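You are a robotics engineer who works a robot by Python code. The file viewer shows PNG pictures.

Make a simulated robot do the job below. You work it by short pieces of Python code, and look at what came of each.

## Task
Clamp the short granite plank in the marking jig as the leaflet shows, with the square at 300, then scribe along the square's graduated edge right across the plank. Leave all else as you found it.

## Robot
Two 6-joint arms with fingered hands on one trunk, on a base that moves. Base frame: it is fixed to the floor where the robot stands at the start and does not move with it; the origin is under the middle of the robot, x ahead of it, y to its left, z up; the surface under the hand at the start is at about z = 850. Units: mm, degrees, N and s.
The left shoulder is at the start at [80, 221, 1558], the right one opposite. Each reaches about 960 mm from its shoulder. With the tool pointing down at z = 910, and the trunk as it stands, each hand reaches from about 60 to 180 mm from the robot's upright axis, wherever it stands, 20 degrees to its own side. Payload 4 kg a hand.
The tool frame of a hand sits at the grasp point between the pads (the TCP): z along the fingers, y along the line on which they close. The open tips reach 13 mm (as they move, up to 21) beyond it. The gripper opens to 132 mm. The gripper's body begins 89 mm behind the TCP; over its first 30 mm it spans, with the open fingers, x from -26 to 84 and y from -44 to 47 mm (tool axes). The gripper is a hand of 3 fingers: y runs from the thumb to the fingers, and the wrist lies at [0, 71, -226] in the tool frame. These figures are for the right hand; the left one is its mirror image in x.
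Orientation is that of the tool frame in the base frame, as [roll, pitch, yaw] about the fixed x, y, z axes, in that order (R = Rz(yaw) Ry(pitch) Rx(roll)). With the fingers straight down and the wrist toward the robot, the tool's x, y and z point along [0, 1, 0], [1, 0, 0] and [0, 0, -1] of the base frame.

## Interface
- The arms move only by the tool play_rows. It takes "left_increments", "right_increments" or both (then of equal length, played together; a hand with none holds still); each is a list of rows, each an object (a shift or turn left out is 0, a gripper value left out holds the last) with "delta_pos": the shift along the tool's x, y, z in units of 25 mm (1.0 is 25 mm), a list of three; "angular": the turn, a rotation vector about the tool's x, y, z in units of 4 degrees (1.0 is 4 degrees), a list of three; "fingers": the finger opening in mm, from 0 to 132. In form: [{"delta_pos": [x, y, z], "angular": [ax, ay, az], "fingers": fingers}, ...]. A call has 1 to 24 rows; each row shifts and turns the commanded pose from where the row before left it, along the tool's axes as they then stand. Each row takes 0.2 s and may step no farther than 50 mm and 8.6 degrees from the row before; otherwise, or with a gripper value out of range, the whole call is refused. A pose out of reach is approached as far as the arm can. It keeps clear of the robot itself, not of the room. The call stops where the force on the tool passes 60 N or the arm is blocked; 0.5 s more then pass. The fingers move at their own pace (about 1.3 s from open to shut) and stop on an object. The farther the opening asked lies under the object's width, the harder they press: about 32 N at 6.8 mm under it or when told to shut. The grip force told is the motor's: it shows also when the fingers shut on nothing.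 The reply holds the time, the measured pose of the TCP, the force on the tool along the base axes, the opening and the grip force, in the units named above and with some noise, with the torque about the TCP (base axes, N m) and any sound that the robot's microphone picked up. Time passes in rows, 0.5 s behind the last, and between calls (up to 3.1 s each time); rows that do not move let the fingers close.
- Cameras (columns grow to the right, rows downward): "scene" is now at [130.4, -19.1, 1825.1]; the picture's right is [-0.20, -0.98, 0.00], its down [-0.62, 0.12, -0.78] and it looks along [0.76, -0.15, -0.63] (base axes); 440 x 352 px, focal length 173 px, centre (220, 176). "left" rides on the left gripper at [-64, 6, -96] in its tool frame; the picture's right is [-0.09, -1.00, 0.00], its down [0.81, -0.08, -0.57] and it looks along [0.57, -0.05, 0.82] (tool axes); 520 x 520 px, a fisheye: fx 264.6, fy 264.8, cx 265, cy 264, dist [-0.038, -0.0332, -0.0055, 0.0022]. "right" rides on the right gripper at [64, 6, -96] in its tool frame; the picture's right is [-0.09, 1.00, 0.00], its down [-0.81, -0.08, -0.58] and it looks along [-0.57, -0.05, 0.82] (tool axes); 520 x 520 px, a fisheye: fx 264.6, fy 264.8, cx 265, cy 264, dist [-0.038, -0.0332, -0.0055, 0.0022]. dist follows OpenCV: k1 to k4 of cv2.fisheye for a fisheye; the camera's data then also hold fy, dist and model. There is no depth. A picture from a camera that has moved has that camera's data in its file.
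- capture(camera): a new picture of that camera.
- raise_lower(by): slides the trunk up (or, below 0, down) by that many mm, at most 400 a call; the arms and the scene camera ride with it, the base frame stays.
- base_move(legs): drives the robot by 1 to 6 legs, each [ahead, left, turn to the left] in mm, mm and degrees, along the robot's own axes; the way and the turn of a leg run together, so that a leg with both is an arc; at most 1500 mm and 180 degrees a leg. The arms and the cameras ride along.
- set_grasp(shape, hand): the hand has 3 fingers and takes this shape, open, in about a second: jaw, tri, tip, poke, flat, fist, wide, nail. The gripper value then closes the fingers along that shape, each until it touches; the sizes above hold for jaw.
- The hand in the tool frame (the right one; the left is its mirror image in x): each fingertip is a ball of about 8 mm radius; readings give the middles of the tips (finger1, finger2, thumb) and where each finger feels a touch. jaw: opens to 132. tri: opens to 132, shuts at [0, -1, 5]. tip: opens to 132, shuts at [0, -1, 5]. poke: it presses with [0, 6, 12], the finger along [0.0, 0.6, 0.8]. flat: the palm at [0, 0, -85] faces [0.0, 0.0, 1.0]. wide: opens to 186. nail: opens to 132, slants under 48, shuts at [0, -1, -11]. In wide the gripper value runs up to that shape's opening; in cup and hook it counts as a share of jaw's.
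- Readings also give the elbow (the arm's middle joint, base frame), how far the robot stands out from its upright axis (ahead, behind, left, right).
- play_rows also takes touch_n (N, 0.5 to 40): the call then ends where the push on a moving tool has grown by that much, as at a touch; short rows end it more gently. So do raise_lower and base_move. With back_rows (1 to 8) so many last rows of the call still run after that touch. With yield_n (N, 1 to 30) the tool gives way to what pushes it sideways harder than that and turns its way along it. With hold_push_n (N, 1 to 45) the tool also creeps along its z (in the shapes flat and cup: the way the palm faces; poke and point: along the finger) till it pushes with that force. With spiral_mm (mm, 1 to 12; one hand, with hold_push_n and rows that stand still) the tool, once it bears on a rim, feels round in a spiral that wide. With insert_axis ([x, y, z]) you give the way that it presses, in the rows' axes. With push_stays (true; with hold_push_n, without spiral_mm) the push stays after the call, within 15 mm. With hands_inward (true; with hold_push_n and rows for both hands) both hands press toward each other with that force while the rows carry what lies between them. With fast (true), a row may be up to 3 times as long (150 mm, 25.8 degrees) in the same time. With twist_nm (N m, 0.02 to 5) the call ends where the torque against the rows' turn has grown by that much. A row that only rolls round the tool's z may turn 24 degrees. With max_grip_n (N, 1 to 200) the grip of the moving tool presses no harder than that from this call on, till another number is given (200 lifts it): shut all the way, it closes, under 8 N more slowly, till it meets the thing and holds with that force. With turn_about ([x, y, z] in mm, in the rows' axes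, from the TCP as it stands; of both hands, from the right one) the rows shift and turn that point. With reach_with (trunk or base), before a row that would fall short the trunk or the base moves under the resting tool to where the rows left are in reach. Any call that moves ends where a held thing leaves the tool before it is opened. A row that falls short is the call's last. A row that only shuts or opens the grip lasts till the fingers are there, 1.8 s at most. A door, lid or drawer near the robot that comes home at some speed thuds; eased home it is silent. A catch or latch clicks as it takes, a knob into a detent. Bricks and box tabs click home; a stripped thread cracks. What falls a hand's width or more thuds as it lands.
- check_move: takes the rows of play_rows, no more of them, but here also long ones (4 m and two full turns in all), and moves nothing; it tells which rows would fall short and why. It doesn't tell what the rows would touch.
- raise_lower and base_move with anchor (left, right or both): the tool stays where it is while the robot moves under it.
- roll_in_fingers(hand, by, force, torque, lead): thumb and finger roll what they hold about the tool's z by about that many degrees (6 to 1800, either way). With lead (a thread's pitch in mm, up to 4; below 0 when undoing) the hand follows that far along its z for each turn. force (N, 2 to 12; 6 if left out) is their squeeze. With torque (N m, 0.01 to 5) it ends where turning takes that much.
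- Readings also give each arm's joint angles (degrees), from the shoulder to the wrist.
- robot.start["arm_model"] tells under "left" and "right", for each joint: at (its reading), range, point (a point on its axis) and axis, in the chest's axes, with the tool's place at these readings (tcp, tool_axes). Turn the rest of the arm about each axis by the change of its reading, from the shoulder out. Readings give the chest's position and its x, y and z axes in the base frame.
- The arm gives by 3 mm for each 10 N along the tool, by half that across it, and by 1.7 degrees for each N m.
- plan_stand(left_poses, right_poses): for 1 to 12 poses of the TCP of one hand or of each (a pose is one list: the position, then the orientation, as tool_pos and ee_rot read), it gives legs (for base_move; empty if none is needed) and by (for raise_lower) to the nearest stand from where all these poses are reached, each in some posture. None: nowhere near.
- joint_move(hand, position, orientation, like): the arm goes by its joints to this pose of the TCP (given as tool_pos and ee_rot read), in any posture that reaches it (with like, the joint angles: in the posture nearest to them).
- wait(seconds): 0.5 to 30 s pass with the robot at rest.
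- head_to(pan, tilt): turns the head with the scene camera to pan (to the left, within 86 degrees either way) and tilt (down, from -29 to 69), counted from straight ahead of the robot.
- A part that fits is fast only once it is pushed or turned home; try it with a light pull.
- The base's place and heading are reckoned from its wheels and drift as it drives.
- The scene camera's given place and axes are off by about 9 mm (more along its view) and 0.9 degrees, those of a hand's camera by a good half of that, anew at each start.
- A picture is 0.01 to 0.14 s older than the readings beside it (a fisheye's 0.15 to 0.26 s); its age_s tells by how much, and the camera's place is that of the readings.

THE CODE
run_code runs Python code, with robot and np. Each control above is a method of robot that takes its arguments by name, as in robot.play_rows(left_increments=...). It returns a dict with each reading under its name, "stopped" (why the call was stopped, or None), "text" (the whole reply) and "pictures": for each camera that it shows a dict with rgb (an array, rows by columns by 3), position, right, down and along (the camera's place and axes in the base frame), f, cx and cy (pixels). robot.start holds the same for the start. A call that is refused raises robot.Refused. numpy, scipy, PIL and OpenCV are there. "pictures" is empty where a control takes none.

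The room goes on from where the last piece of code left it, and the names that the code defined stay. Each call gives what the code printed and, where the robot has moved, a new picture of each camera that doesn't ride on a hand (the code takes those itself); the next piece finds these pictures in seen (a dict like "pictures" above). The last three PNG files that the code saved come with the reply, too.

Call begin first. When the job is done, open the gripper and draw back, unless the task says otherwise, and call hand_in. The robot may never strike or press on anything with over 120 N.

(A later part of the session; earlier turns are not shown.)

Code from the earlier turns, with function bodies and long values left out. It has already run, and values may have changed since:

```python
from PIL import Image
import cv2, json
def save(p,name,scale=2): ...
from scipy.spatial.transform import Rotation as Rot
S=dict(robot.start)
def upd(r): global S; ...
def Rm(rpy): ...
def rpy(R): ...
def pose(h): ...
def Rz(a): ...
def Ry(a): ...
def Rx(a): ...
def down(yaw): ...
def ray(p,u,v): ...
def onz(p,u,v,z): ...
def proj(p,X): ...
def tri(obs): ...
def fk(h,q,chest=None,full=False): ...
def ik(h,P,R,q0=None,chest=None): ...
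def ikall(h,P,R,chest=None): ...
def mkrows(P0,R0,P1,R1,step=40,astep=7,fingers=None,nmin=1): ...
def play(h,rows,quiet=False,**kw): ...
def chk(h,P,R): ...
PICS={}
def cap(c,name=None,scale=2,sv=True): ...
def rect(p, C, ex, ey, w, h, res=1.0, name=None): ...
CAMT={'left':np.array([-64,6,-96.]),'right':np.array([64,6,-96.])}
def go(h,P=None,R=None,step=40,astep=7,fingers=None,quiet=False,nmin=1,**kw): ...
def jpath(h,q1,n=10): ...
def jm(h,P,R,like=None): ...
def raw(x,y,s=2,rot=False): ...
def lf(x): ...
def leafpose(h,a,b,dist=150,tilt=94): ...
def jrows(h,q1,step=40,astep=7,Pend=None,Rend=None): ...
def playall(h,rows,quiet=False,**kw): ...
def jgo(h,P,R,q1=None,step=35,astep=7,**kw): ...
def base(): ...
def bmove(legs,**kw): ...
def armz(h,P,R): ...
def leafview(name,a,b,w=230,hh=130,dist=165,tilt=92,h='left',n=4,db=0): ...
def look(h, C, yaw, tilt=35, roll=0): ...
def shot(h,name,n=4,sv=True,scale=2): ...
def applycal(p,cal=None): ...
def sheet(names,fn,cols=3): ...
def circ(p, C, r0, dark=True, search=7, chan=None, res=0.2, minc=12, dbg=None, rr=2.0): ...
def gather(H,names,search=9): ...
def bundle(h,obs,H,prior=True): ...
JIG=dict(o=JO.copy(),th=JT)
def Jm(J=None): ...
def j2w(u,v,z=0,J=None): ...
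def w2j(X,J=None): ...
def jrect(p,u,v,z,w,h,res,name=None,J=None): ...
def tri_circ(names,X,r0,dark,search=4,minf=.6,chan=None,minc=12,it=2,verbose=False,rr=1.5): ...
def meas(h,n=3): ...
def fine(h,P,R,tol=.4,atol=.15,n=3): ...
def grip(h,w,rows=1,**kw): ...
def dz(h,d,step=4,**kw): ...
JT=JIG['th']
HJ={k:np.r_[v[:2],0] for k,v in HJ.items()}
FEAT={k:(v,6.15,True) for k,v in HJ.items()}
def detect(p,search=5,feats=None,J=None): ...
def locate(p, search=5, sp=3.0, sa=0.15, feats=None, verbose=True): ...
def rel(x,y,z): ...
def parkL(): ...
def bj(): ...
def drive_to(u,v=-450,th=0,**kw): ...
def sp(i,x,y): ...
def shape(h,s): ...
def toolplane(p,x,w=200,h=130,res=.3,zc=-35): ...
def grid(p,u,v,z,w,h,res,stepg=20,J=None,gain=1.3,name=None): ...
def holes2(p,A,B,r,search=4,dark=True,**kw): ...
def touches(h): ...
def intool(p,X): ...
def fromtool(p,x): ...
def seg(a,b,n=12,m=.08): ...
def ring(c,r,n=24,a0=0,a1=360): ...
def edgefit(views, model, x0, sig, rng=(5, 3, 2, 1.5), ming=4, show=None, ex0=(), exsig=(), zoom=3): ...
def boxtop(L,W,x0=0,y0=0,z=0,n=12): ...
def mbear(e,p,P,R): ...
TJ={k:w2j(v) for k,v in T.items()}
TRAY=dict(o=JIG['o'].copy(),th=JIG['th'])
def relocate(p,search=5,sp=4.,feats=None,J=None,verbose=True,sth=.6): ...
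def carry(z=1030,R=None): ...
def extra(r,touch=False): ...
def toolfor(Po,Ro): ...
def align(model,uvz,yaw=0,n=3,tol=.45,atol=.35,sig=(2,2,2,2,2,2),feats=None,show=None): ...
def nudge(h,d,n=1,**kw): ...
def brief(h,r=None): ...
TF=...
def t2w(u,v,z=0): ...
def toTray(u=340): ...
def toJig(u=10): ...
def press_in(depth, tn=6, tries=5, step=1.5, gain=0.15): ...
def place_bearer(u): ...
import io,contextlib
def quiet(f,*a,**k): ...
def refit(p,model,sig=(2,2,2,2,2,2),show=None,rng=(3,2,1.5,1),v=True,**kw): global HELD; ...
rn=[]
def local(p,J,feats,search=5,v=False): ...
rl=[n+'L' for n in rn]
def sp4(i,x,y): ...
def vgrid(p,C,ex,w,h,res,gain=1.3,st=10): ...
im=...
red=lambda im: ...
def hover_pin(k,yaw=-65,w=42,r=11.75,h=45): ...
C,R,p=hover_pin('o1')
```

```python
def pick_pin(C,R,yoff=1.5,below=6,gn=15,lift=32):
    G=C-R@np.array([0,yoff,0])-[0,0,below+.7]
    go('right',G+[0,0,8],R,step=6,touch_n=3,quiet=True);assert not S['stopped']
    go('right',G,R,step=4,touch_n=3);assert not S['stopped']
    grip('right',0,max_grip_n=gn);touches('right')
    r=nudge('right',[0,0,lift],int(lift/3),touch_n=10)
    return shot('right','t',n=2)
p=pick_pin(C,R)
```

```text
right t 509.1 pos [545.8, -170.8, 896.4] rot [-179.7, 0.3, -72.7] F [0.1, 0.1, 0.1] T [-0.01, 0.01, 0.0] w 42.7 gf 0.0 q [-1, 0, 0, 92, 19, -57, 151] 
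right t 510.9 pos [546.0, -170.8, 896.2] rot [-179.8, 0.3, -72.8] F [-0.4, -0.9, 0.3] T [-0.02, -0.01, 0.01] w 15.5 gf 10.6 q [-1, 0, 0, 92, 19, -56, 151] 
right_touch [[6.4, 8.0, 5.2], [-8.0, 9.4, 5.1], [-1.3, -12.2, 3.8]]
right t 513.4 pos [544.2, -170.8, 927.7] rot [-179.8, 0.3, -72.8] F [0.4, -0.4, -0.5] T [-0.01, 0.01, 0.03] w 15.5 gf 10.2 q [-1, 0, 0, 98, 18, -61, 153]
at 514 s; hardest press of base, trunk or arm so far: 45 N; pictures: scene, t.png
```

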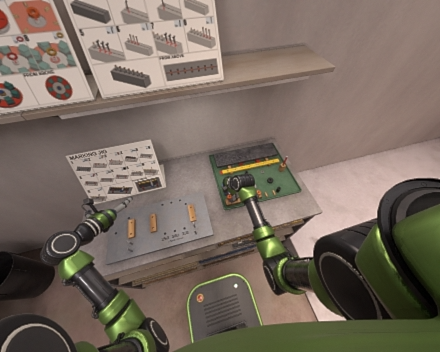

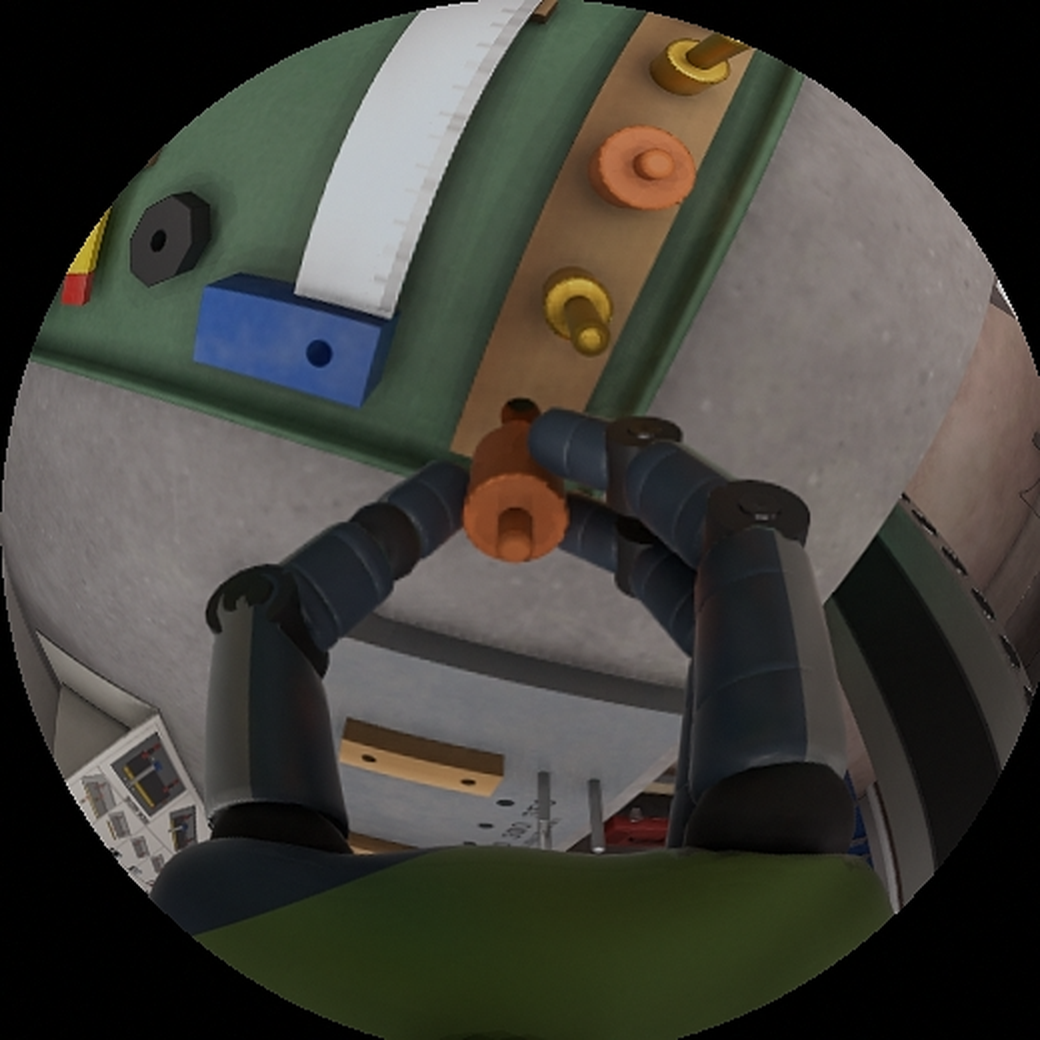

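```python
def camaz(p,P,R):
    c=R.T@(np.array(p['position'])-P);return np.degrees(np.arctan2(c[1],c[0])),np.hypot(c[0],c[1])
def sil(p,P,R,r,z0,z1,n=8,sides=(1,-1)):
    az,d=camaz(p,P,R);da=np.degrees(np.arccos(min(r/d,.99)));o=[]
    for s in sides:
        a=np.radians(az+s*da);o.append(seg((r*np.cos(a),r*np.sin(a),z0),(r*np.cos(a),r*np.sin(a),z1),n))
    return np.vstack(o)
def front(p,P,R,r,z,n=14,half=70):
    az,d=camaz(p,P,R);return ring((0,0,z),r,n,az-half,az+half)
OD=(12,25,10)
def morange(e,p,P,R):
    r,H,hp=e if len(e) else OD
    az,d=camaz(p,P,R)
    return np.vstack([ring((0,0,0),r,36),sil(p,P,R,r,-2,-H,8),front(p,P,R,r,-H),sil(p,P,R,4,0,hp-1.5,5),front(p,P,R,4,0,8)])
HELD=(np.array([0,1.5,-8.]),p['tool'][1].T@Rz(JT-65))
P,R=refit(p,morange,(2,2,2,1,1,.01),show='a.png',rng=(4,3,2,1.5),ex0=OD,exsig=(.1,2,.1),ming=2.5,zoom=7)
```

```text
held [-3.73 -0.21 -4.83] [ 0.24 -0.37 -0.39] fit n 78 inl 58 [12.34 29.98 10.  ]
at 514 s; hardest press of base, trunk or arm so far: 45 N; pictures: a.png
```

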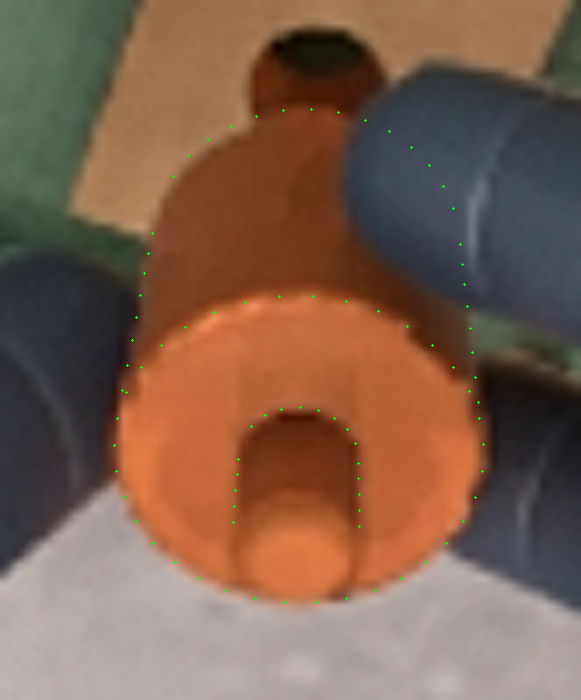

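```python
def morange(e,p,P,R):
    H,=e if len(e) else (OH,)
    az,d=camaz(p,P,R)
    return np.vstack([ring((0,0,0),11.95,24,az+75,az+285),ring((0,0,0),11.65,8,az-50,az+50),sil(p,P,R,12,-4,-H+1,8),ring((0,0,-H),12,8,az+22,az+75),ring((0,0,-H),12,8,az-75,az-22),sil(p,P,R,4,0,8,5),front(p,P,R,4,0,8)])
OH=26
HELD=(np.array([-1,0,-8.7]),p['tool'][1].T@Rz(JT-65))
P,R=refit(p,morange,(1,1,1,.7,.7,.01),show='a.png',rng=(3,2,1.5,1),ex0=(26,),exsig=(1.5,),ming=2.5,zoom=7)
toJig(-40)
def upright(): return p['tool'][1]@HELD[1]
def toolfor_axis(Po,yaw):
    # hold the round part upright with its origin at Po, the tool heading yaw
    global HELD
    a=HELD[1][:,2];x=np.array([1.,0,0]);x-=a*(a@x);x/=np.linalg.norm(x);HELD=(HELD[0],np.c_[x,np.cross(a,x),a])
    return toolfor(Po,Rz(JIG['th']+yaw))
jgo('right',*toolfor_axis(j2w(-294.3,69.9,130),0),quiet=True)
p=shot('right','t',n=2,sv=False);relocate(p,search=14,sp=10);refit(p,morange,(1,1,1,.7,.7,.01),ming=2.5)
go('right',*toolfor_axis(j2w(-294.3,69.9,60),0),step=15)
p=shot('right','t',n=2);relocate(p);refit(p,morange,(1,1,1,.7,.7,.01),ming=2.5)
```

```text
held [-2.3   0.03 -7.41] [ 0.27 -1.66 -0.39] fit n 70 inl 60 [26.63]
base [ 63.9 257.2  -7.4] stop None
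reloc ['F250', 'F300', 'SL', 'SE'] [-1.62 -5.08  1.45 -0.  ] rms 0.18 {'o': array([505.55, 152.31, 874.07]), 'th': np.float64(-8.115253486196309)}
held [-2.48  0.47 -7.66] [ 1.4  -2.88 -0.03] fit n 71 inl 64 
right t 526.2 pos [625.8, 434.6, 980.8] rot [-175.3, 4.5, -8.7] F [13.1, -27.5, 7.2] T [4.15, 1.77, -0.31] w 15.5 gf 15.1 q [-39, 37, 0, 53, 39, -65, 123] 
   > right hand out of reach, approached as far as the arm can: row 2 (row 2: the arm would meet the other arm; short by 6.0 mm and 1.0 degrees)
Traceback (most recent call last):
  File "code65", line 18, in <module>
    go('right',*toolfor_axis(j2w(-294.3,69.9,60),0),step=15)
    ~~^^^^^^^^^^^^^^^^^^^^^^^^^^^^^^^^^^^^^^^^^^^^^^^^^^^^^^
  File "code5", line 9, in go
    if 'out of reach' in r['text']: raise RuntimeError('short')
                                    ^^^^^^^^^^^^^^^^^^^^^^^^^^^
RuntimeError: short
at 526 s; hardest press of base, trunk or arm so far: 45 N; pictures: scene, a.png
```

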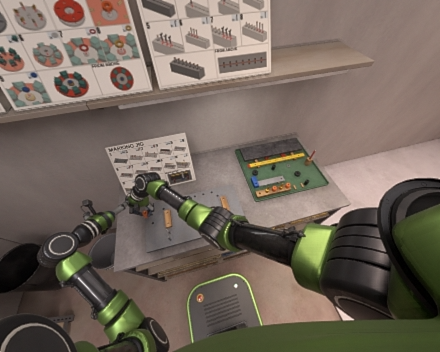

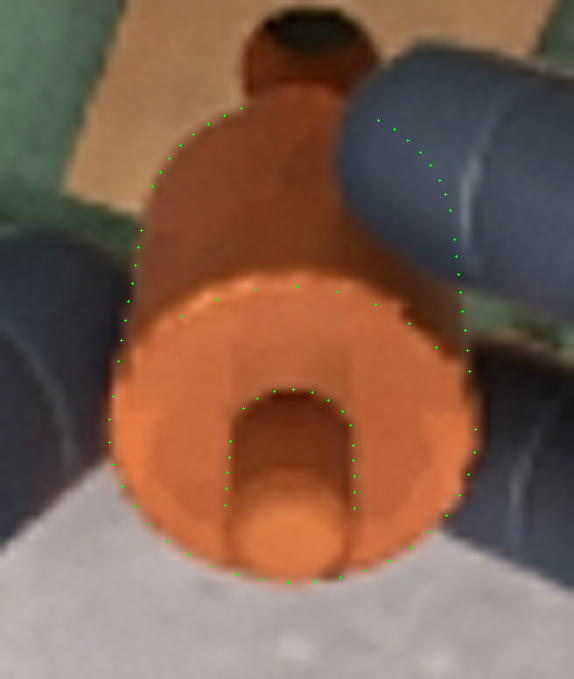

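```python
brief('left')
nudge('left',[-10,60,0],3)
brief('right')
def parkL():
    b=base();R=Rz(b[2]+35)@Ry(-50)@down(180);return jgo('left',rel(470,540,1150),R)
print(armz('left',rel(470,540,1150),Rz(base()[2]+35)@Ry(-50)@down(180)))
parkL();meas('right',2);brief('right');touches('right');print(S['text'][-400:])
```

```text
left t 526.2 pos [618.9, 524.7, 1127.0] rot [178.0, 49.3, -179.4] F [-12.8, 27.7, -8.6] T [0.68, 0.18, -0.59] w 130.3 gf 0.0 q [31, -9, 0, 129, 53, -89, 63] 
left t 528.3 pos [609.0, 575.9, 1129.8] rot [-179.7, 50.1, -177.1] F [-0.2, 0.4, -0.1] T [0.0, 0.02, -0.01] w 131.6 gf 0.1 q [41, -7, 0, 126, 59, -95, 59] 
right t 528.3 pos [618.8, 438.6, 973.6] rot [177.6, 0.9, -8.0] F [0.3, -0.6, -0.1] T [0.02, -0.01, 0.01] w 15.5 gf 14.8 q [-43, 38, 0, 50, 30, -65, 126] 
(np.float64(4.2179825406670674e-13), array([ 199.,  493., 1142.]), array([ 278.,  574., 1169.]), array([ 414.,  715., 1295.]), array([ 471.,  694., 1261.]), array([ 53.32,  -0.36,   0.  , 123.11,  52.56, -88.2 ,  68.1 ]))
left t 529.8 pos [602.7, 734.2, 1150.5] rot [179.6, 49.9, -152.6] F [0.1, -0.7, -0.5] T [0.02, -0.01, -0.01] w 131.6 gf 0.1 q [53, 0, 0, 123, 52, -88, 68] 
right t 530.8 pos [619.0, 439.0, 973.8] rot [177.6, 1.0, -8.0] F [0.1, 0.2, -0.2] T [0.0, -0.0, 0.02] w 15.5 gf 14.9 q [-42, 38, 0, 50, 30, -65, 126] 
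right_touch [[6.4, 7.8, 4.3], [-7.9, 9.9, 4.9], [-1.1, -11.1, 3.0]]
-64.9, 126.3]
right_elbow: [331.7, 178.8, 1247.0]
trunk travel left (down, up): [-771.0, 69.0]
robot x, y, heading: [63.9, 257.1, -7.4]
stands out: [616.0, 290.0, 622.0, 319.0]
chest position: [69.9, 260.1, 1519.0]
chest axes: [[0.9917, -0.1288, -0.0021], [0.1288, 0.9917, -0.0017], [0.0023, 0.0014, 1.0]]
head pan, tilt: [-15.0, 55.1]
hardest press of base, trunk or arm so far: 45 N
stops so far: 1
at 531 s; hardest press of base, trunk or arm so far: 45 N; pictures: scene
```

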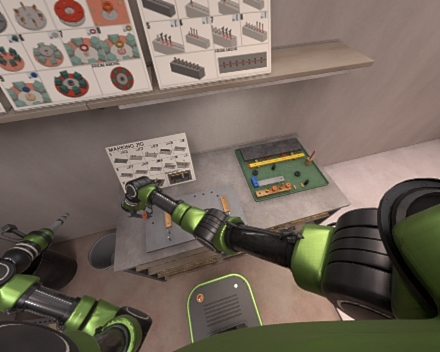

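```python
print('shelving',onz(PICS['sc0'],270/3,605/3,0),onz(PICS['sc0'],270/3,605/3,300))
def morange(e,p,P,R):
    H,=e if len(e) else (OH,)
    az,d=camaz(p,P,R)
    return np.vstack([ring((0,0,0),11.95,24,az+75,az+285),sil(p,P,R,12,-4,-H+1,8),ring((0,0,-H),12,8,az+22,az+75),ring((0,0,-H),12,8,az-75,az-22),sil(p,P,R,4,0,8,5),front(p,P,R,4,0,8)])
HELD=(np.array([-1.5,0.3,-8.]),Rx(180))
go('right',*toolfor_axis(j2w(-294.3,69.9,62),0),step=15)
p=shot('right','t',n=3);relocate(p);P,R=refit(p,morange,(1,1,1,1,1,.01),ming=2.5,show='a.png',zoom=7);print(w2j(P))
```

```text
shelving [ 499.54 1355.15    0.  ] [ 431.56 1127.15  300.  ]
right t 532.2 pos [618.9, 431.7, 930.3] rot [-179.8, 0.0, -8.0] F [0.3, -0.1, -0.9] T [0.01, 0.01, -0.01] w 15.5 gf 15.2 q [-42, 37, 0, 45, 34, -58, 120] 
reloc ['SL'] [ 0.28  0.13 -1.11  0.01] rms 0.00 {'o': array([505.88, 152.43, 872.96]), 'th': np.float64(-8.104640729929855)}
held [-2.66  0.47 -7.6 ] [ 1.56 -3.21 -0.04] fit n 65 inl 55 
[-291.93   69.65   65.1 ]
at 534 s; hardest press of base, trunk or arm so far: 45 N; pictures: scene, t.png, a.png
```

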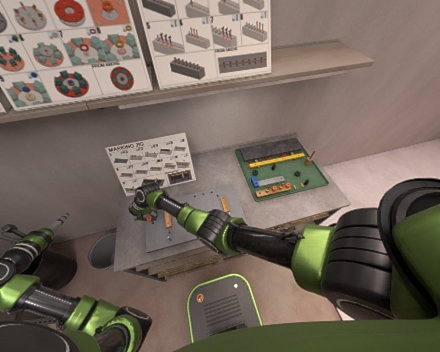

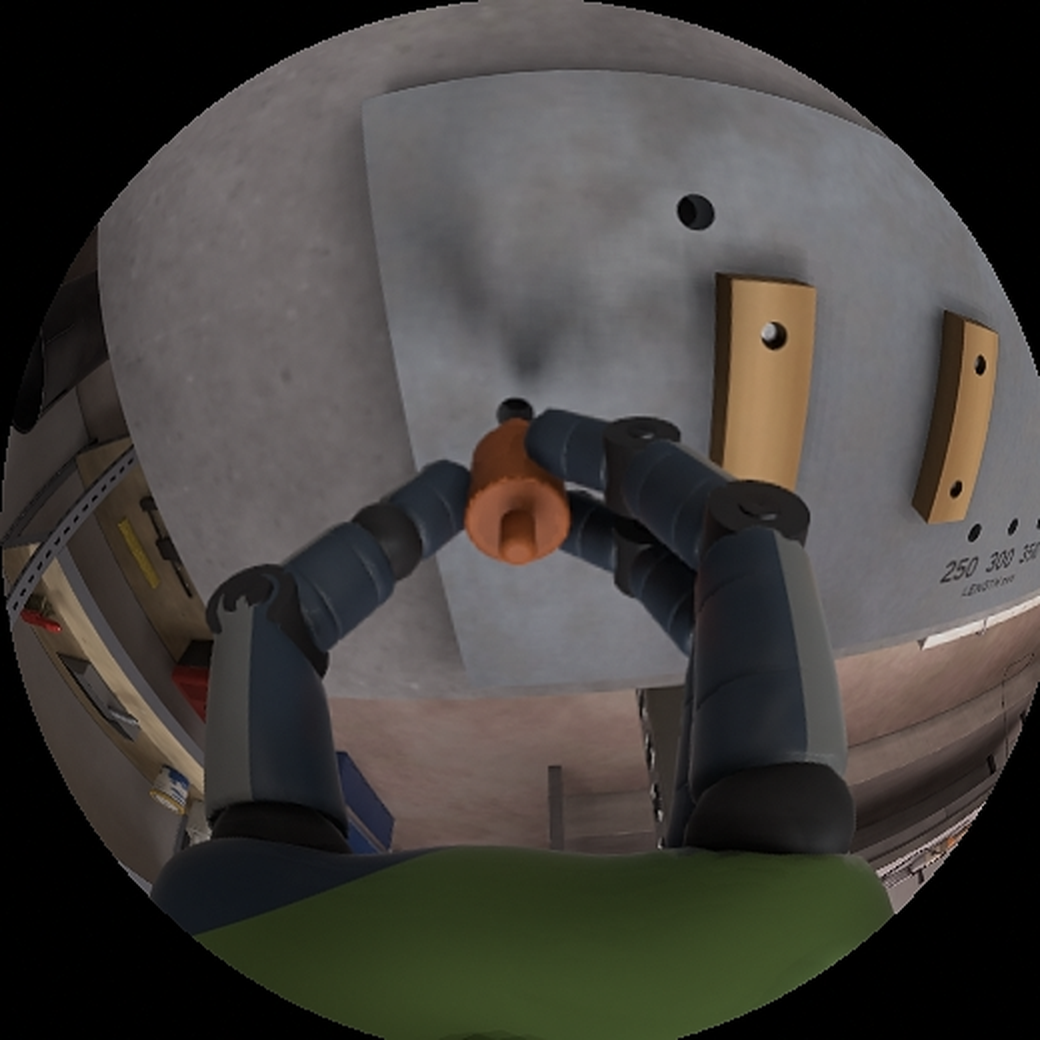

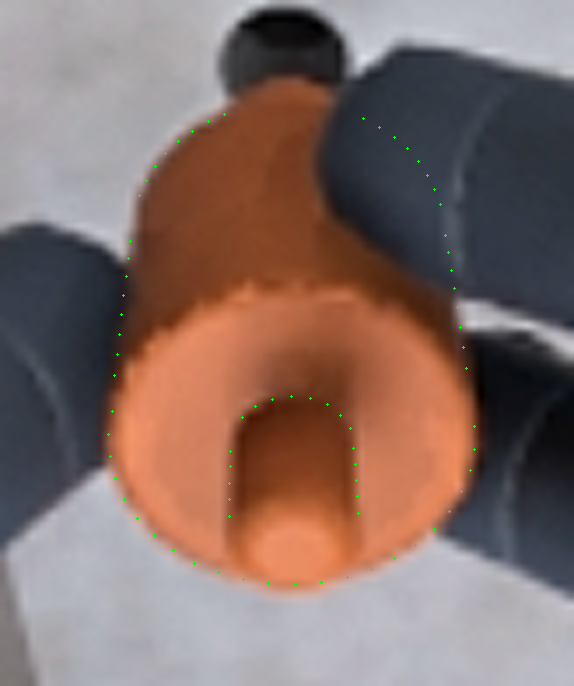

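```python
def caps(h,q):
    P,R,pts=fk(h,q,full=True);s=1 if h=='right' else -1
    t=lambda x,y,z:P+R@np.array([s*x,y,z]);w=S[h+'_grip_width']/2
    return [(pts[1],pts[3],65),(pts[3],pts[4],60),(pts[4],pts[5],48),(pts[5],pts[6],55),(pts[6],t(0,0,-105),48),(t(0,30,-85),t(0,max(55,w+20),-35),24),(t(0,max(55,w+20),-35),t(0,w+8,5),22),(t(0,-30,-85),t(0,-max(60,w+20),-35),13),(t(0,-max(60,w+20),-35),t(0,-w-8,5),11),(t(64,6,-105),t(30,20,-150),28)]
def segd(a,b,c,d):
    A=a+(b-a)*np.linspace(0,1,15)[:,None];B=c+(d-c)*np.linspace(0,1,15)[:,None];return np.linalg.norm(A[:,None]-B[None],axis=2).min()
def gap(ql=None,qr=None):
    ql=S['left_joint angles'] if ql is None else ql;qr=S['right_joint angles'] if qr is None else qr
    return min(segd(a,b,c,d)-r1-r2 for a,b,r1 in caps('left',ql) for c,d,r2 in caps('right',qr))
def low(h,q): return min(min(a[2],b[2])-r for a,b,r in caps(h,q) if max(a[0],b[0])>380)
def sidepose(X,psi,dist=260,h=90,tilt=55):
    R=Rz(psi)@Ry(-tilt)@down(0);C=np.array(X)-Rz(psi)@np.array([dist,0,0])+[0,0,h]
    return C-R@CAMT['left'],R
X=j2w(-294,70,30)
for psi in (-30,-45,-60,-80,-100,-120):
    P,R=sidepose(X,psi);print(psi,np.round(P),[(np.round(q),round(gap(ql=q)),round(low('left',q))) for q in ikall('left',P,R)])
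```

```text
-30 [494. 511. 990.] [(array([  38.,  -36.,    0.,  120.,   33.,  -24., -151.]), 93, 965), (array([  38.,  -36.,    0.,  120., -147.,   24.,   29.]), 93, 965)]
-45 [519. 540. 990.] [(array([  50.,  -24.,    0.,  113., -126.,   48.,    1.]), 86, 965)]
-60 [550. 562. 990.] [(array([ 52., -11.,   0., 103.,  59., -63., 173.]), 80, 965), (array([  52.,  -11.,    0.,  103., -121.,   63.,   -7.]), 80, 965)]
-80 [597. 577. 990.] [(array([ 48.,   7.,   0.,  84.,  63., -77., 163.]), 82, 965), (array([  48.,    7.,    0.,   84., -117.,   77.,  -17.]), 82, 965)]
-100 [648. 575. 990.] [(array([ 42.,  25.,   0.,  58.,  64., -86., 150.]), 70, 965), (array([  42.,   25.,    0.,   58., -116.,   86.,  -30.]), 70, 965)]
-120 [694. 556. 990.] []
at 534 s; hardest press of base, trunk or arm so far: 45 N; pictures: none, as the robot has not moved
```

```python
def jgo(h,P,R,q1=None,step=35,astep=7,ming=25,**kw):
    if q1 is None:
        q1,e=ik(h,P,R)
        if e>2: raise RuntimeError('no ik %s %s'%(q1,e))
    q0=np.array(S[h+'_joint angles']);g=min(gap(**{'q'+h[0]:q0+(q1-q0)*t}) for t in np.linspace(.1,1,10))
    if g<ming: raise RuntimeError('arms too near %.0f'%g)
    return playall(h,jrows(h,q1,step,astep,np.array(P,float),R),**kw)
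P,R=sidepose(X,-75,250,80);q=ikall('left',P,R)[0];print(q);jpath('left',q,5)
jgo('left',P,R,q)
pl=shot('left','tl',n=3,sv=False)
def crop(p,X,w=60,zoom=7,gain=1.3,rot=False,marks=None):
    uv=proj(p,X);x,y=np.clip((uv-w).astype(int),0,520-2*w);o=cv2.resize(np.clip(p['rgb'][y:y+2*w,x:x+2*w]*gain,0,255).astype(np.uint8),None,fx=zoom,fy=zoom,interpolation=cv2.INTER_CUBIC)
    if marks is not None:
        for a in proj(p,marks): cv2.circle(o,tuple(int(round(c)) for c in (a-[x,y]+.5)*zoom-.5),1,(0,255,0),-1)
    return o[::-1,::-1] if rot else o
Image.fromarray(crop(pl,j2w(-294,70,35),rot=True)).save('a.png')
```

```text
[ 48.08   2.09   0.    88.31  62.26 -72.27 165.23]
[ 598.  735. 1153.] [ 0.68  0.36 -0.64] wrist [ 412.  717. 1298.] elbow [ 199.  496. 1144.]
[ 594.  707. 1080.] [ 0.5   0.13 -0.85] wrist [ 434.  727. 1253.] elbow [ 202.  498. 1144.]
[ 587.  662. 1025.] [ 0.34 -0.19 -0.92] wrist [ 451.  731. 1206.] elbow [ 205.  499. 1145.]
[583. 610. 993.] [ 0.23 -0.53 -0.82] wrist [ 464.  731. 1158.] elbow [ 208.  501. 1145.]
[588. 565. 980.] [ 0.21 -0.79 -0.57] wrist [ 471.  725. 1110.] elbow [ 212.  502. 1146.]
left t 537.7 pos [587.5, 561.7, 980.4] rot [179.9, -55.4, -75.1] F [0.4, 0.2, 0.2] T [0.0, 0.02, 0.0] w 131.6 gf 0.0 q [48, 2, 0, 89, 63, -73, 165]
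at 539 s; hardest press of base, trunk or arm so far: 45 N; pictures: scene, a.png
```

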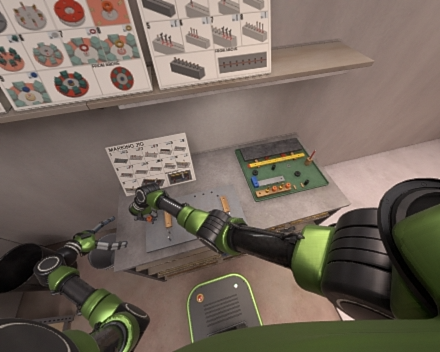

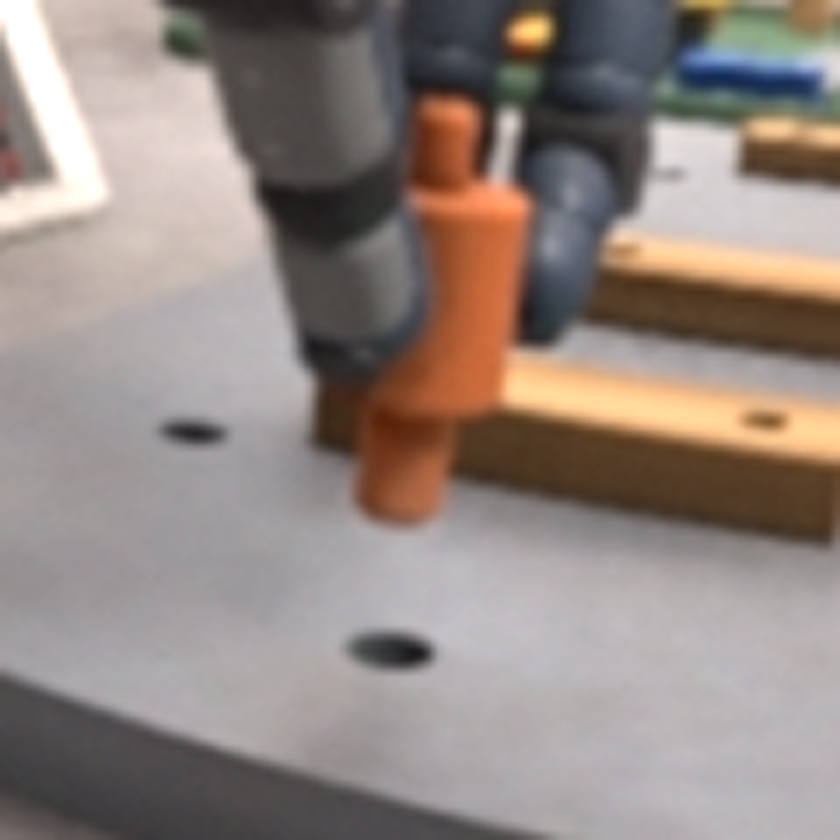

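```python
OD=[27,15,10]
def morange(e,p,P,R):
    H,hs,hp=e if len(e) else OD
    az,d=camaz(p,P,R)
    if p['hand']=='right':
        return np.vstack([ring((0,0,0),11.95,24,az+75,az+285),sil(p,P,R,12,-4,-H+1,8),sil(p,P,R,4,0,8,5),front(p,P,R,4,0,8),front(p,P,R,5.5,-H-hs,6,35)])
    return np.vstack([sil(p,P,R,12,-1,-H+1,10),sil(p,P,R,6,-H-3,-H-hs+1.5,10),sil(p,P,R,4,1,hp-1.5,6),front(p,P,R,11.8,-H,10,60),front(p,P,R,5.5,-H-hs,6,45),ring((0,0,0),11.8,8,az+120,az+240),ring((0,0,hp),3.2,4,az+150,az+210)])
def both(model,sig=(1.5,1.5,1.5,3,3,.01),show='a.png',feats=None,rng=(3,2,1.5,1),v=True,shoot=True,**kw):
    global HELD,p,pl
    if shoot: p=shot('right','t',n=2,sv=False);pl=shot('left','tl',n=3,sv=False)
    relocate(p,verbose=False,sp=2,feats=feats);a=local(p,JIG,feats or FEAT,search=3);b=local(pl,JIG,feats or FEAT,search=6)
    with contextlib.redirect_stdout(io.StringIO()) as o: P,R,e=edgefit([a,b],model,(fromtool(a,HELD[0]),a['tool'][1]@HELD[1]),sig,rng=rng,show=show,ming=2.5,zoom=6,**kw)
    HELD=(intool(a,P),a['tool'][1].T@R)
    if v: print('feat',a['nfeat'],b['nfeat'],o.getvalue().split(' x ')[0],'held',HELD[0],rpy(Rx(180)@HELD[1]),'| in jig',P,'axis',R[:,2]*57.3,e)
    return P,R,e
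P,R,e=both(morange,ex0=OD,exsig=(2,3,2),shoot=False)
```

```text
NO FEATURES
feat 1 None fit n 122 inl 102 held [-2.58  0.48 -7.61] [ 1.44 -1.73 -0.  ] | in jig [-291.93   69.73   65.11] axis [ 1.75 -1.72 57.25] [27.3  18.47 11.52]
at 539 s; hardest press of base, trunk or arm so far: 45 N; pictures: a.png
```

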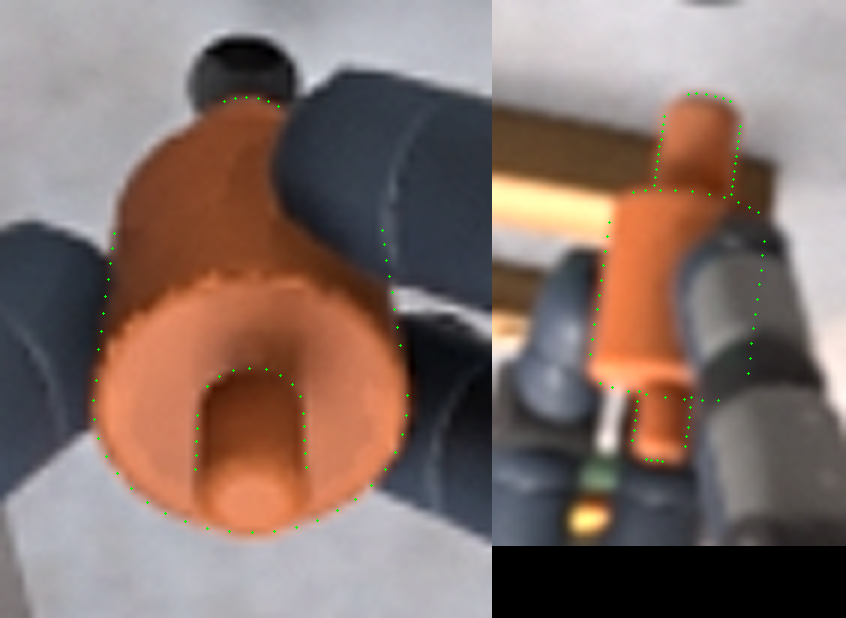

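```python
OD=[27,18.3,11.5]
for k,(u,v) in dict(A=(-212.2,69.7),M=(-101.9,69.8),B=(103,69.9)).items():
    FEAT['p'+k+'f']=(np.array([u,v+30,15.]),4.5,True);FEAT['p'+k+'n']=(np.array([u,v-30,15.]),4.5,True)
HOLES={k:FEAT[k] for k in HJ}
def local2(p,feats,rng=(4,3,2,1),show=None,v=False,near=None,sig=(2,2,1,.15,.15,.3)):
    # picture in the jig frame, refined on rings
    q=dict(p);M=Jm();P,R=p['tool'];q['tool']=(M.T@(P-JIG['o']),M.T@R);applycal(q)
    c=np.array(q['position'])
    rs=[ring(X,r,20)-np.r_[c,0,0,0] for X,r,_ in feats.values() if np.hypot(*(proj(q,X)-260))<240 and (near is None or np.linalg.norm(X[:2]-near[:2])<near[2])]
    Mo=np.vstack(rs)
    with contextlib.redirect_stdout(io.StringIO()) as o: Pn,Rn,_=edgefit([q],lambda e,p,P,R:Mo,(c,np.eye(3)),sig,rng=rng,ming=6,show=show)
    if v: print(o.getvalue())
    P,R=q['tool'];q['tool']=(c+Rn.T@(P-Pn),Rn.T@R);q['nfeat']=o.getvalue().split(' x ')[0][6:];return applycal(q)
def both(model,sig=(1.5,1.5,1.5,3,3,.01),show='a.png',feats=None,lfeats=None,rng=(3,2,1.5,1),v=True,shoot=True,**kw):
    global HELD,p,pl
    if shoot: p=shot('right','t',n=2,sv=False);pl=shot('left','tl',n=3,sv=False)
    relocate(p,verbose=False,sp=2,feats=feats);a=local(p,JIG,feats or FEAT,search=3);b=local2(pl,lfeats or HOLES)
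    with contextlib.redirect_stdout(io.StringIO()) as o: P,R,e=edgefit([a,b],model,(fromtool(a,HELD[0]),a['tool'][1]@HELD[1]),sig,rng=rng,show=show,ming=2.5,zoom=6,**kw)
    HELD=(intool(a,P),a['tool'][1].T@R);PICS['aL']=a;PICS['bL']=b
    if v: print('feat',a['nfeat'],b['nfeat'],o.getvalue().split(' x ')[0],'held',HELD[0],rpy(Rx(180)@HELD[1]),'| in jig',P,'axis',R[:2,2]*57.3,e)
    return P,R,e
LF={k:HOLES[k] for k in ('SE','SL')}
for i in range(3):
    go('right',*toolfor_axis(j2w(-294.33,69.91,50.5),0),step=8,astep=3,quiet=True)
    P,R,e=both(morange,lfeats=LF);tip=P-R[:,2]*45.3;print('tip err',tip-HJ['SE'])
    if np.linalg.norm((tip-HJ['SE'])[:2])<.6: break
```

```text
feat 3 40 inl 34 fit n 113 inl 81 held [-2.92  0.44 -7.25] [ 1.24 -3.64 -0.09] | in jig [-293.14   70.05   47.07] axis [-0.36 -2.24] []
tip err [1.47 1.91 1.81]
feat 4 40 inl 36 fit n 105 inl 90 held [-2.54  0.48 -7.62] [ 1.69 -2.12 -0.04] | in jig [-293.88   71.18   52.27] axis [0.69 1.58] []
tip err [-0.09  0.02  6.99]
at 546 s; hardest press of base, trunk or arm so far: 45 N; pictures: scene, a.png
```

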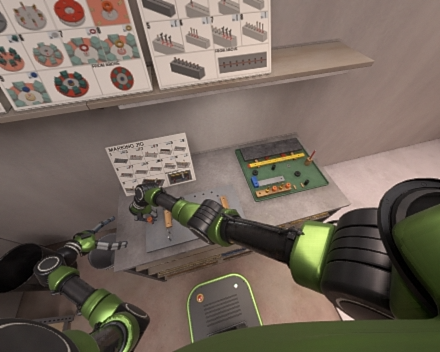

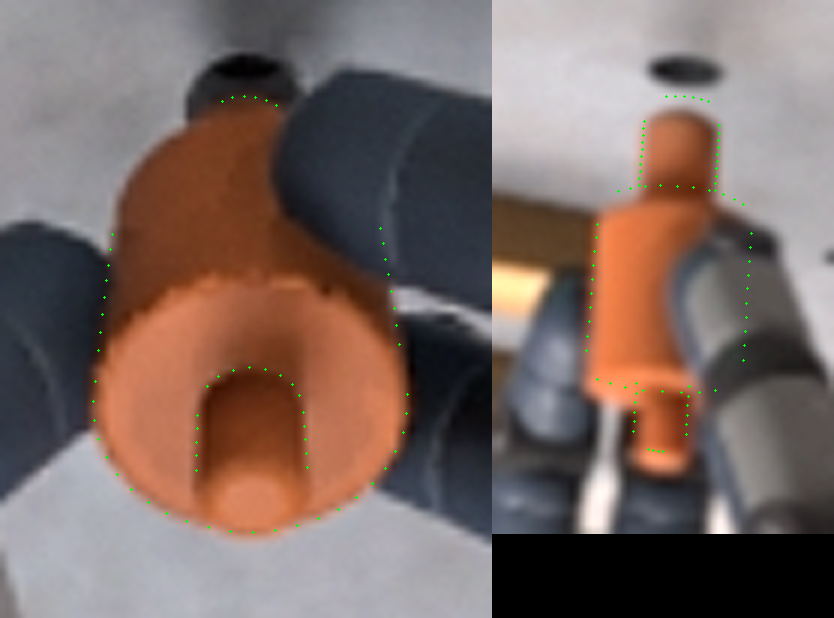

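```python
P0,R0=pose('right');go('right',P0,Rot.from_rotvec(Jm()@np.array([1.0,0,0]),degrees=True).as_matrix()@R0,quiet=True,turn_about=[-2.5,0.5,37]) if False else None
d=press_in(27,tn=6)
p=shot('right','t',n=2,sv=False);pl=shot('left','tl',n=2,sv=False);brief('right')
Image.fromarray(np.hstack([crop(p,fromtool(p,[0,0,10]),zoom=4),crop(pl,j2w(-294,70,20),rot=True,zoom=4)])).save('a.png')
```

```text
> right hand out of reach, approached as far as the arm can: row 15 (row 15: the arm is stretched; short by 3.0 mm and 0.0 degrees)
  down 21.1 of 27.0 F [1.4 0.5 0. ] 
right t 552.2 pos [619.8, 434.3, 897.5] rot [179.0, 3.7, -8.0] F [-0.6, 1.4, -1.0] T [-0.04, -0.03, 0.01] w 15.6 gf 14.9 q [-41, 50, 0, 15, 43, -47, 108]
at 552 s; hardest press of base, trunk or arm so far: 45 N; pictures: scene, a.png
```

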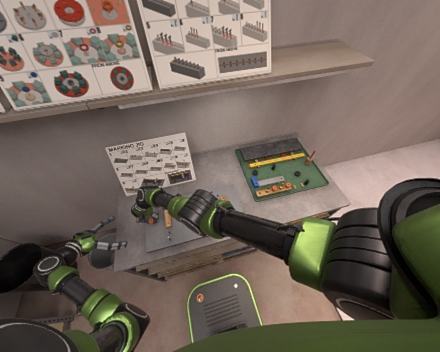

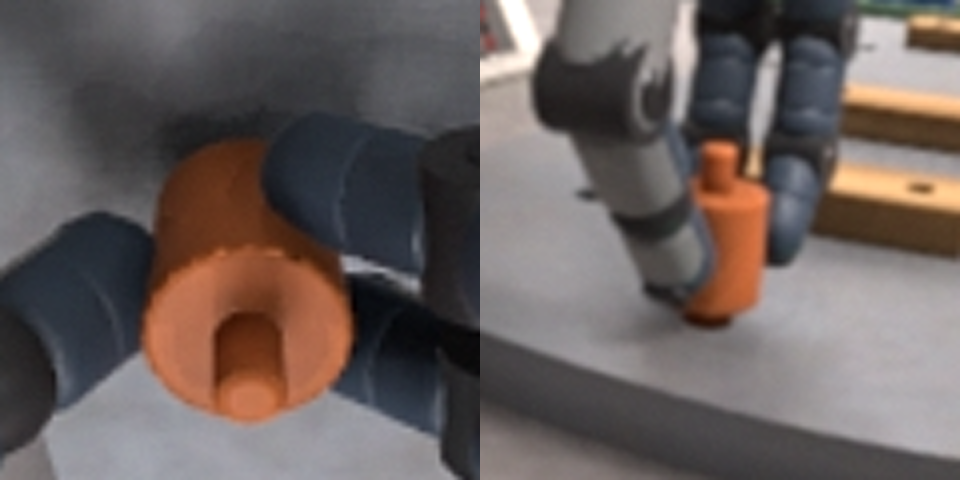

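```python
r=upd(robot.raise_lower(by=-7,touch_n=6));extra(r);brief('right')
pl=shot('left','tl',n=2,sv=False);a=crop(pl,j2w(-294,70,20),rot=True,zoom=4)
grip('right',40,quiet=True);nudge('right',[0,0,50],5)
pl=shot('left','tl',n=2,sv=False);b=crop(pl,j2w(-294,70,20),rot=True,zoom=4)
Image.fromarray(np.hstack([a,b])).save('a.png')
```

```text
right t 553.6 pos [620.0, 433.2, 892.1] rot [179.1, 3.7, -8.0] F [-1.7, 1.8, 3.5] T [0.02, 0.03, 0.0] w 15.7 gf 15.0 q [-41, 50, 0, 14, 43, -47, 108] 
right t 558.4 pos [618.2, 431.9, 940.8] rot [179.1, 3.7, -8.1] F [0.0, 0.4, -0.2] T [-0.01, -0.02, -0.03] w 39.0 gf 0.0 q [-41, 40, 0, 44, 35, -62, 122]
at 559 s; hardest press of base, trunk or arm so far: 45 N; pictures: scene, a.png
```

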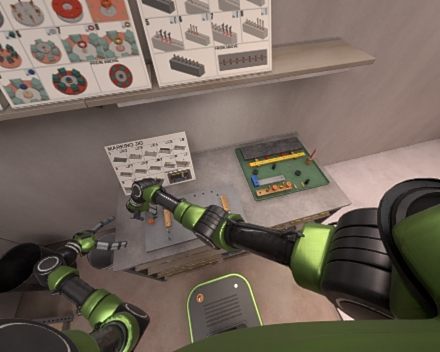

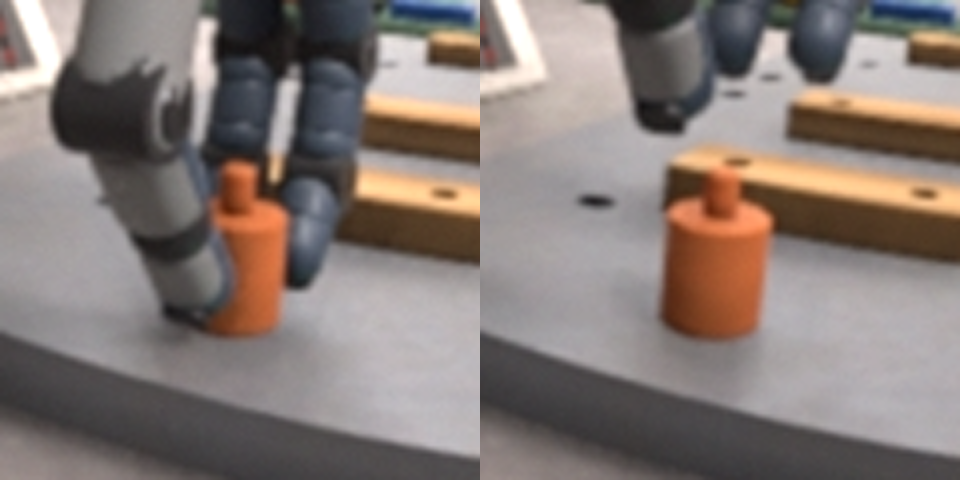

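```python
FEAT.pop('SE');HOLES.pop('SE')
for k in list(FEAT):
    if k[0]=='p': FEAT.pop(k)
def parkL():
    b=base();R=Rz(b[2]+35)@Ry(-50)@down(180);return jgo('left',rel(470,540,1120),R,quiet=True)
def toTray(u=340):
    carry(985)
    jgo('right',rel(530,-150,1030),down(JT)@Ry(20),quiet=True)
    drive_to(u)
def toJig(u=10):
    carry(985)
    jgo('right',rel(530,-180,1030),down(JT)@Ry(20),quiet=True)
    drive_to(u)
parkL();toTray(200)
r=upd(robot.raise_lower(by=-55,anchor='both'));extra(r);print(S['chest position'])
def findtray(u=420,v=130):
    jgo('right',t2w(u,v,140),down(JT)@Ry(20),quiet=True)
    p=shot('right','t',n=2,sv=False);relocate(p,12,10,TF,TRAY,verbose=False);relocate(p,3,3,TF,TRAY);return p
findtray()
C,R,p=hover_pin('o2',yaw=-62)
p=pick_pin(C,R)
```

```text
base [32.6 29.8 -7.1] stop None
[39.3, 29.4, 1458.2]
reloc ['knob1', 'knob2', 'slv1', 'slv2', 'ruleL', 'sqS', 'sqB'] [-0.  0.  0.  0.] rms 0.22 {'o': array([502.75, 151.1 , 874.5 ]), 'th': np.float64(-7.868955733699243)}
(np.float64(1.871085185708086e-12), array([  4.55,   2.87,   0.  , 108.96,  20.29, -77.24, 150.01]))
reloc ['knob1', 'ruleL', 'sqS', 'sqB'] [ 0.43  1.33 -1.11 -0.09] rms 0.21 {'o': array([503.83, 152.47, 873.39]), 'th': np.float64(-7.960009883544311)}
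(array([ 531.96, -253.65,  905.19]), np.float64(11.648419550584466), np.float64(0.4658390213468785), np.float64(0.9722222222222222)) [ 531.77 -253.56  905.19]
right t 583.0 pos [535.1, -253.8, 898.3] rot [-180.0, -0.1, -70.4] F [-0.5, 0.2, -0.2] T [0.0, -0.02, -0.01] w 41.8 gf 0.1 q [4, 1, 0, 102, 21, -69, 147] 
right t 584.7 pos [534.9, -254.1, 898.6] rot [-180.0, -0.1, -70.4] F [0.5, -0.3, 0.5] T [0.02, 0.0, -0.01] w 16.3 gf 10.7 q [4, 1, 0, 102, 21, -69, 147] 
right_touch [[6.7, 13.6, 4.9], [-8.0, 13.0, 4.9], [-1.0, -7.6, 3.9]]
right t 587.1 pos [535.7, -252.4, 928.2] rot [-179.9, -0.1, -70.4] F [0.6, 0.1, -0.4] T [-0.02, -0.02, -0.01] w 16.4 gf 10.4 q [4, 2, 0, 106, 20, -73, 149]
at 588 s; hardest press of base, trunk or arm so far: 45 N; pictures: scene, t.png
```

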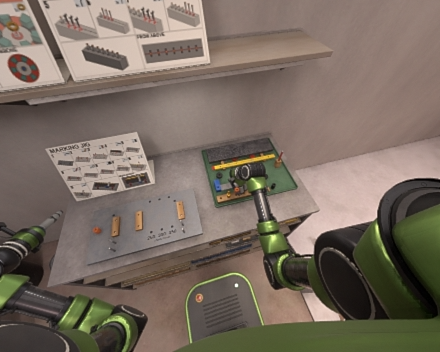

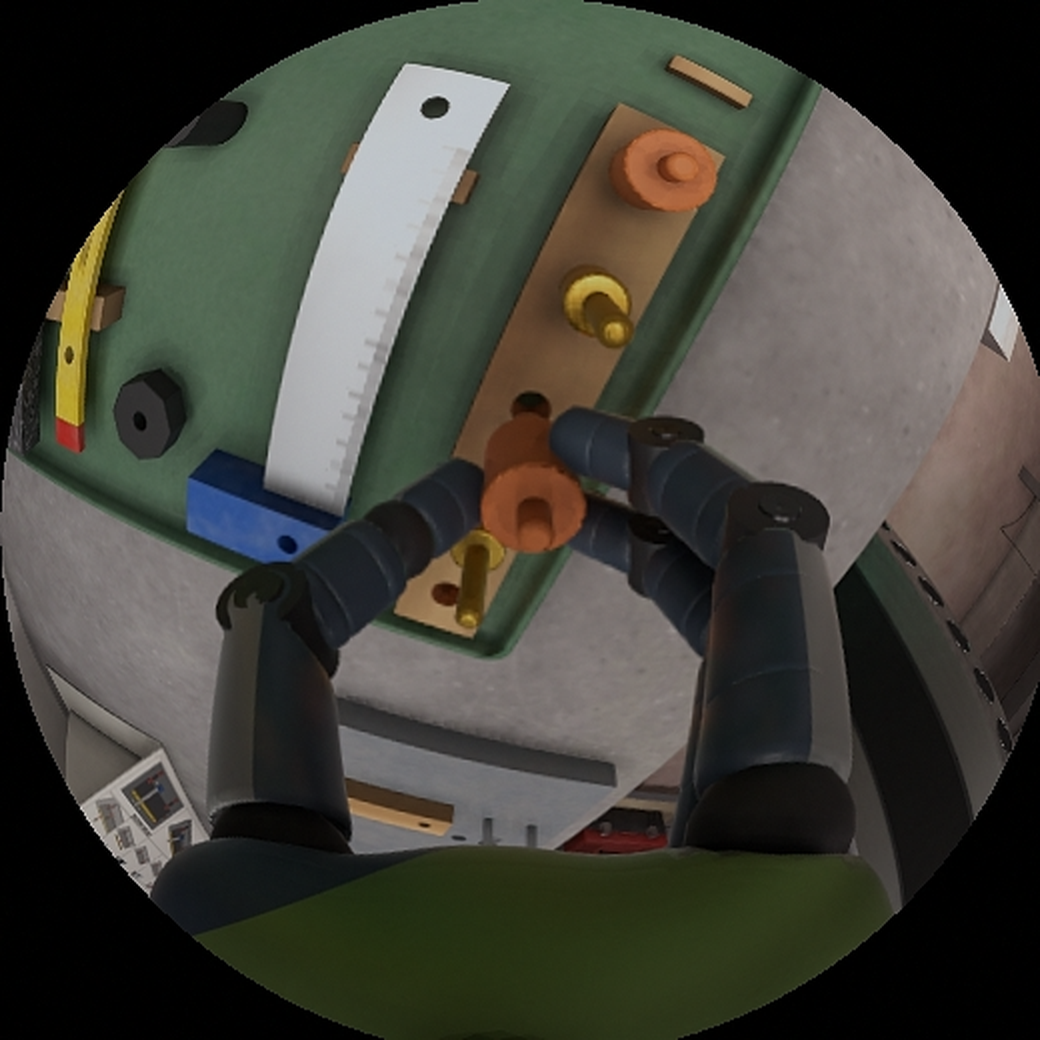

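```python
HELD=(np.array([-1,3.5,-6.5]),Rx(180));refit(p,morange,(1.5,2,1.5,1.5,1.5,.01),ming=2.5,rng=(5,3,2,1))
toJig(-60)
def side(X,psis,dist=250,h=80,tilt=55,go_=True):
    best=None
    for psi in psis:
        P,R=sidepose(X,psi,dist,h,tilt);q,e=ik('left',P,R,[45,0,0,90,60,-70,150])
        ok=e<1 and abs(q[6])<170 and abs(q[5])<112
        print('  side',psi,np.round(q),round(e),round(gap(ql=q)),round(low('left',q)))
        if ok and gap(ql=q)>45 and best is None: best=(P,R,q)
    if go_ and best: jgo('left',*best,quiet=True)
    return best
print(armz('right',j2w(-232,137,20),down(JT+15)))
jgo('right',*toolfor_axis(j2w(-232,137,120),15),quiet=True)
p=shot('right','t',n=2,sv=False);relocate(p,search=14,sp=10);refit(p,morange,(1.5,2,1,1,1,.01),ming=2.5,rng=(7,5,3,2,1))
go('right',*toolfor_axis(j2w(-232.06,137.23,58),15),step=15)
side(j2w(-232,137,30),[-75,-65,-85])
P,R,e=both(morange,lfeats={'SL':HOLES['SL']});print('tip err',P-R[:,2]*45.3-HJ['SL'])
```

```text
held [-1.02  4.33 -5.72] [ 1.94 -1.24 -0.02] fit n 58 inl 53 
base [ 73.3 270.1  -7.1] stop None
(np.float64(4.167265564963016e-13), array([ 377.,  158., 1204.]), array([ 471.,  200., 1152.]), array([ 682.,  293., 1120.]), array([ 677.,  338., 1066.]), array([-30.84,  41.67,   0.  ,  40.4 ,  40.13, -73.08,  98.02]))
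reloc ['B250', 'B300', 'B350', 'SR', 'SL'] [ 1.16  1.44 -0.94  0.06] rms 0.04 {'o': array([506.91, 154.  , 873.18]), 'th': np.float64(-8.037924896610013)}
held [-0.55  3.15 -6.15] [-1.88 -4.99 -0.04] fit n 58 inl 41 
right t 600.0 pos [674.7, 369.6, 926.0] rot [-178.0, 5.0, 7.2] F [-0.3, 0.1, 0.5] T [-0.01, 0.02, -0.01] w 14.9 gf 10.6 q [-30, 44, 0, 41, 42, -79, 102] 
  side -75 [ 35.   1.   0.  96.  62. -64. 173.] 23 71 940
  side -65 [ 35.  -8.   0. 103.  64. -55. 173.] 36 68 933
  side -85 [ 33.  10.   0.  88.  61. -72. 173.] 7 60 951
feat 2 0 inl 0 fit n 98 inl 66 held [-0.51  3.16 -5.58] [-0.64 -0.18  0.06] | in jig [-234.61  136.29   58.02] axis [0.06 5.01] []
tip err [-2.59 -4.89 12.89]
at 603 s; hardest press of base, trunk or arm so far: 45 N; pictures: scene, a.png
```

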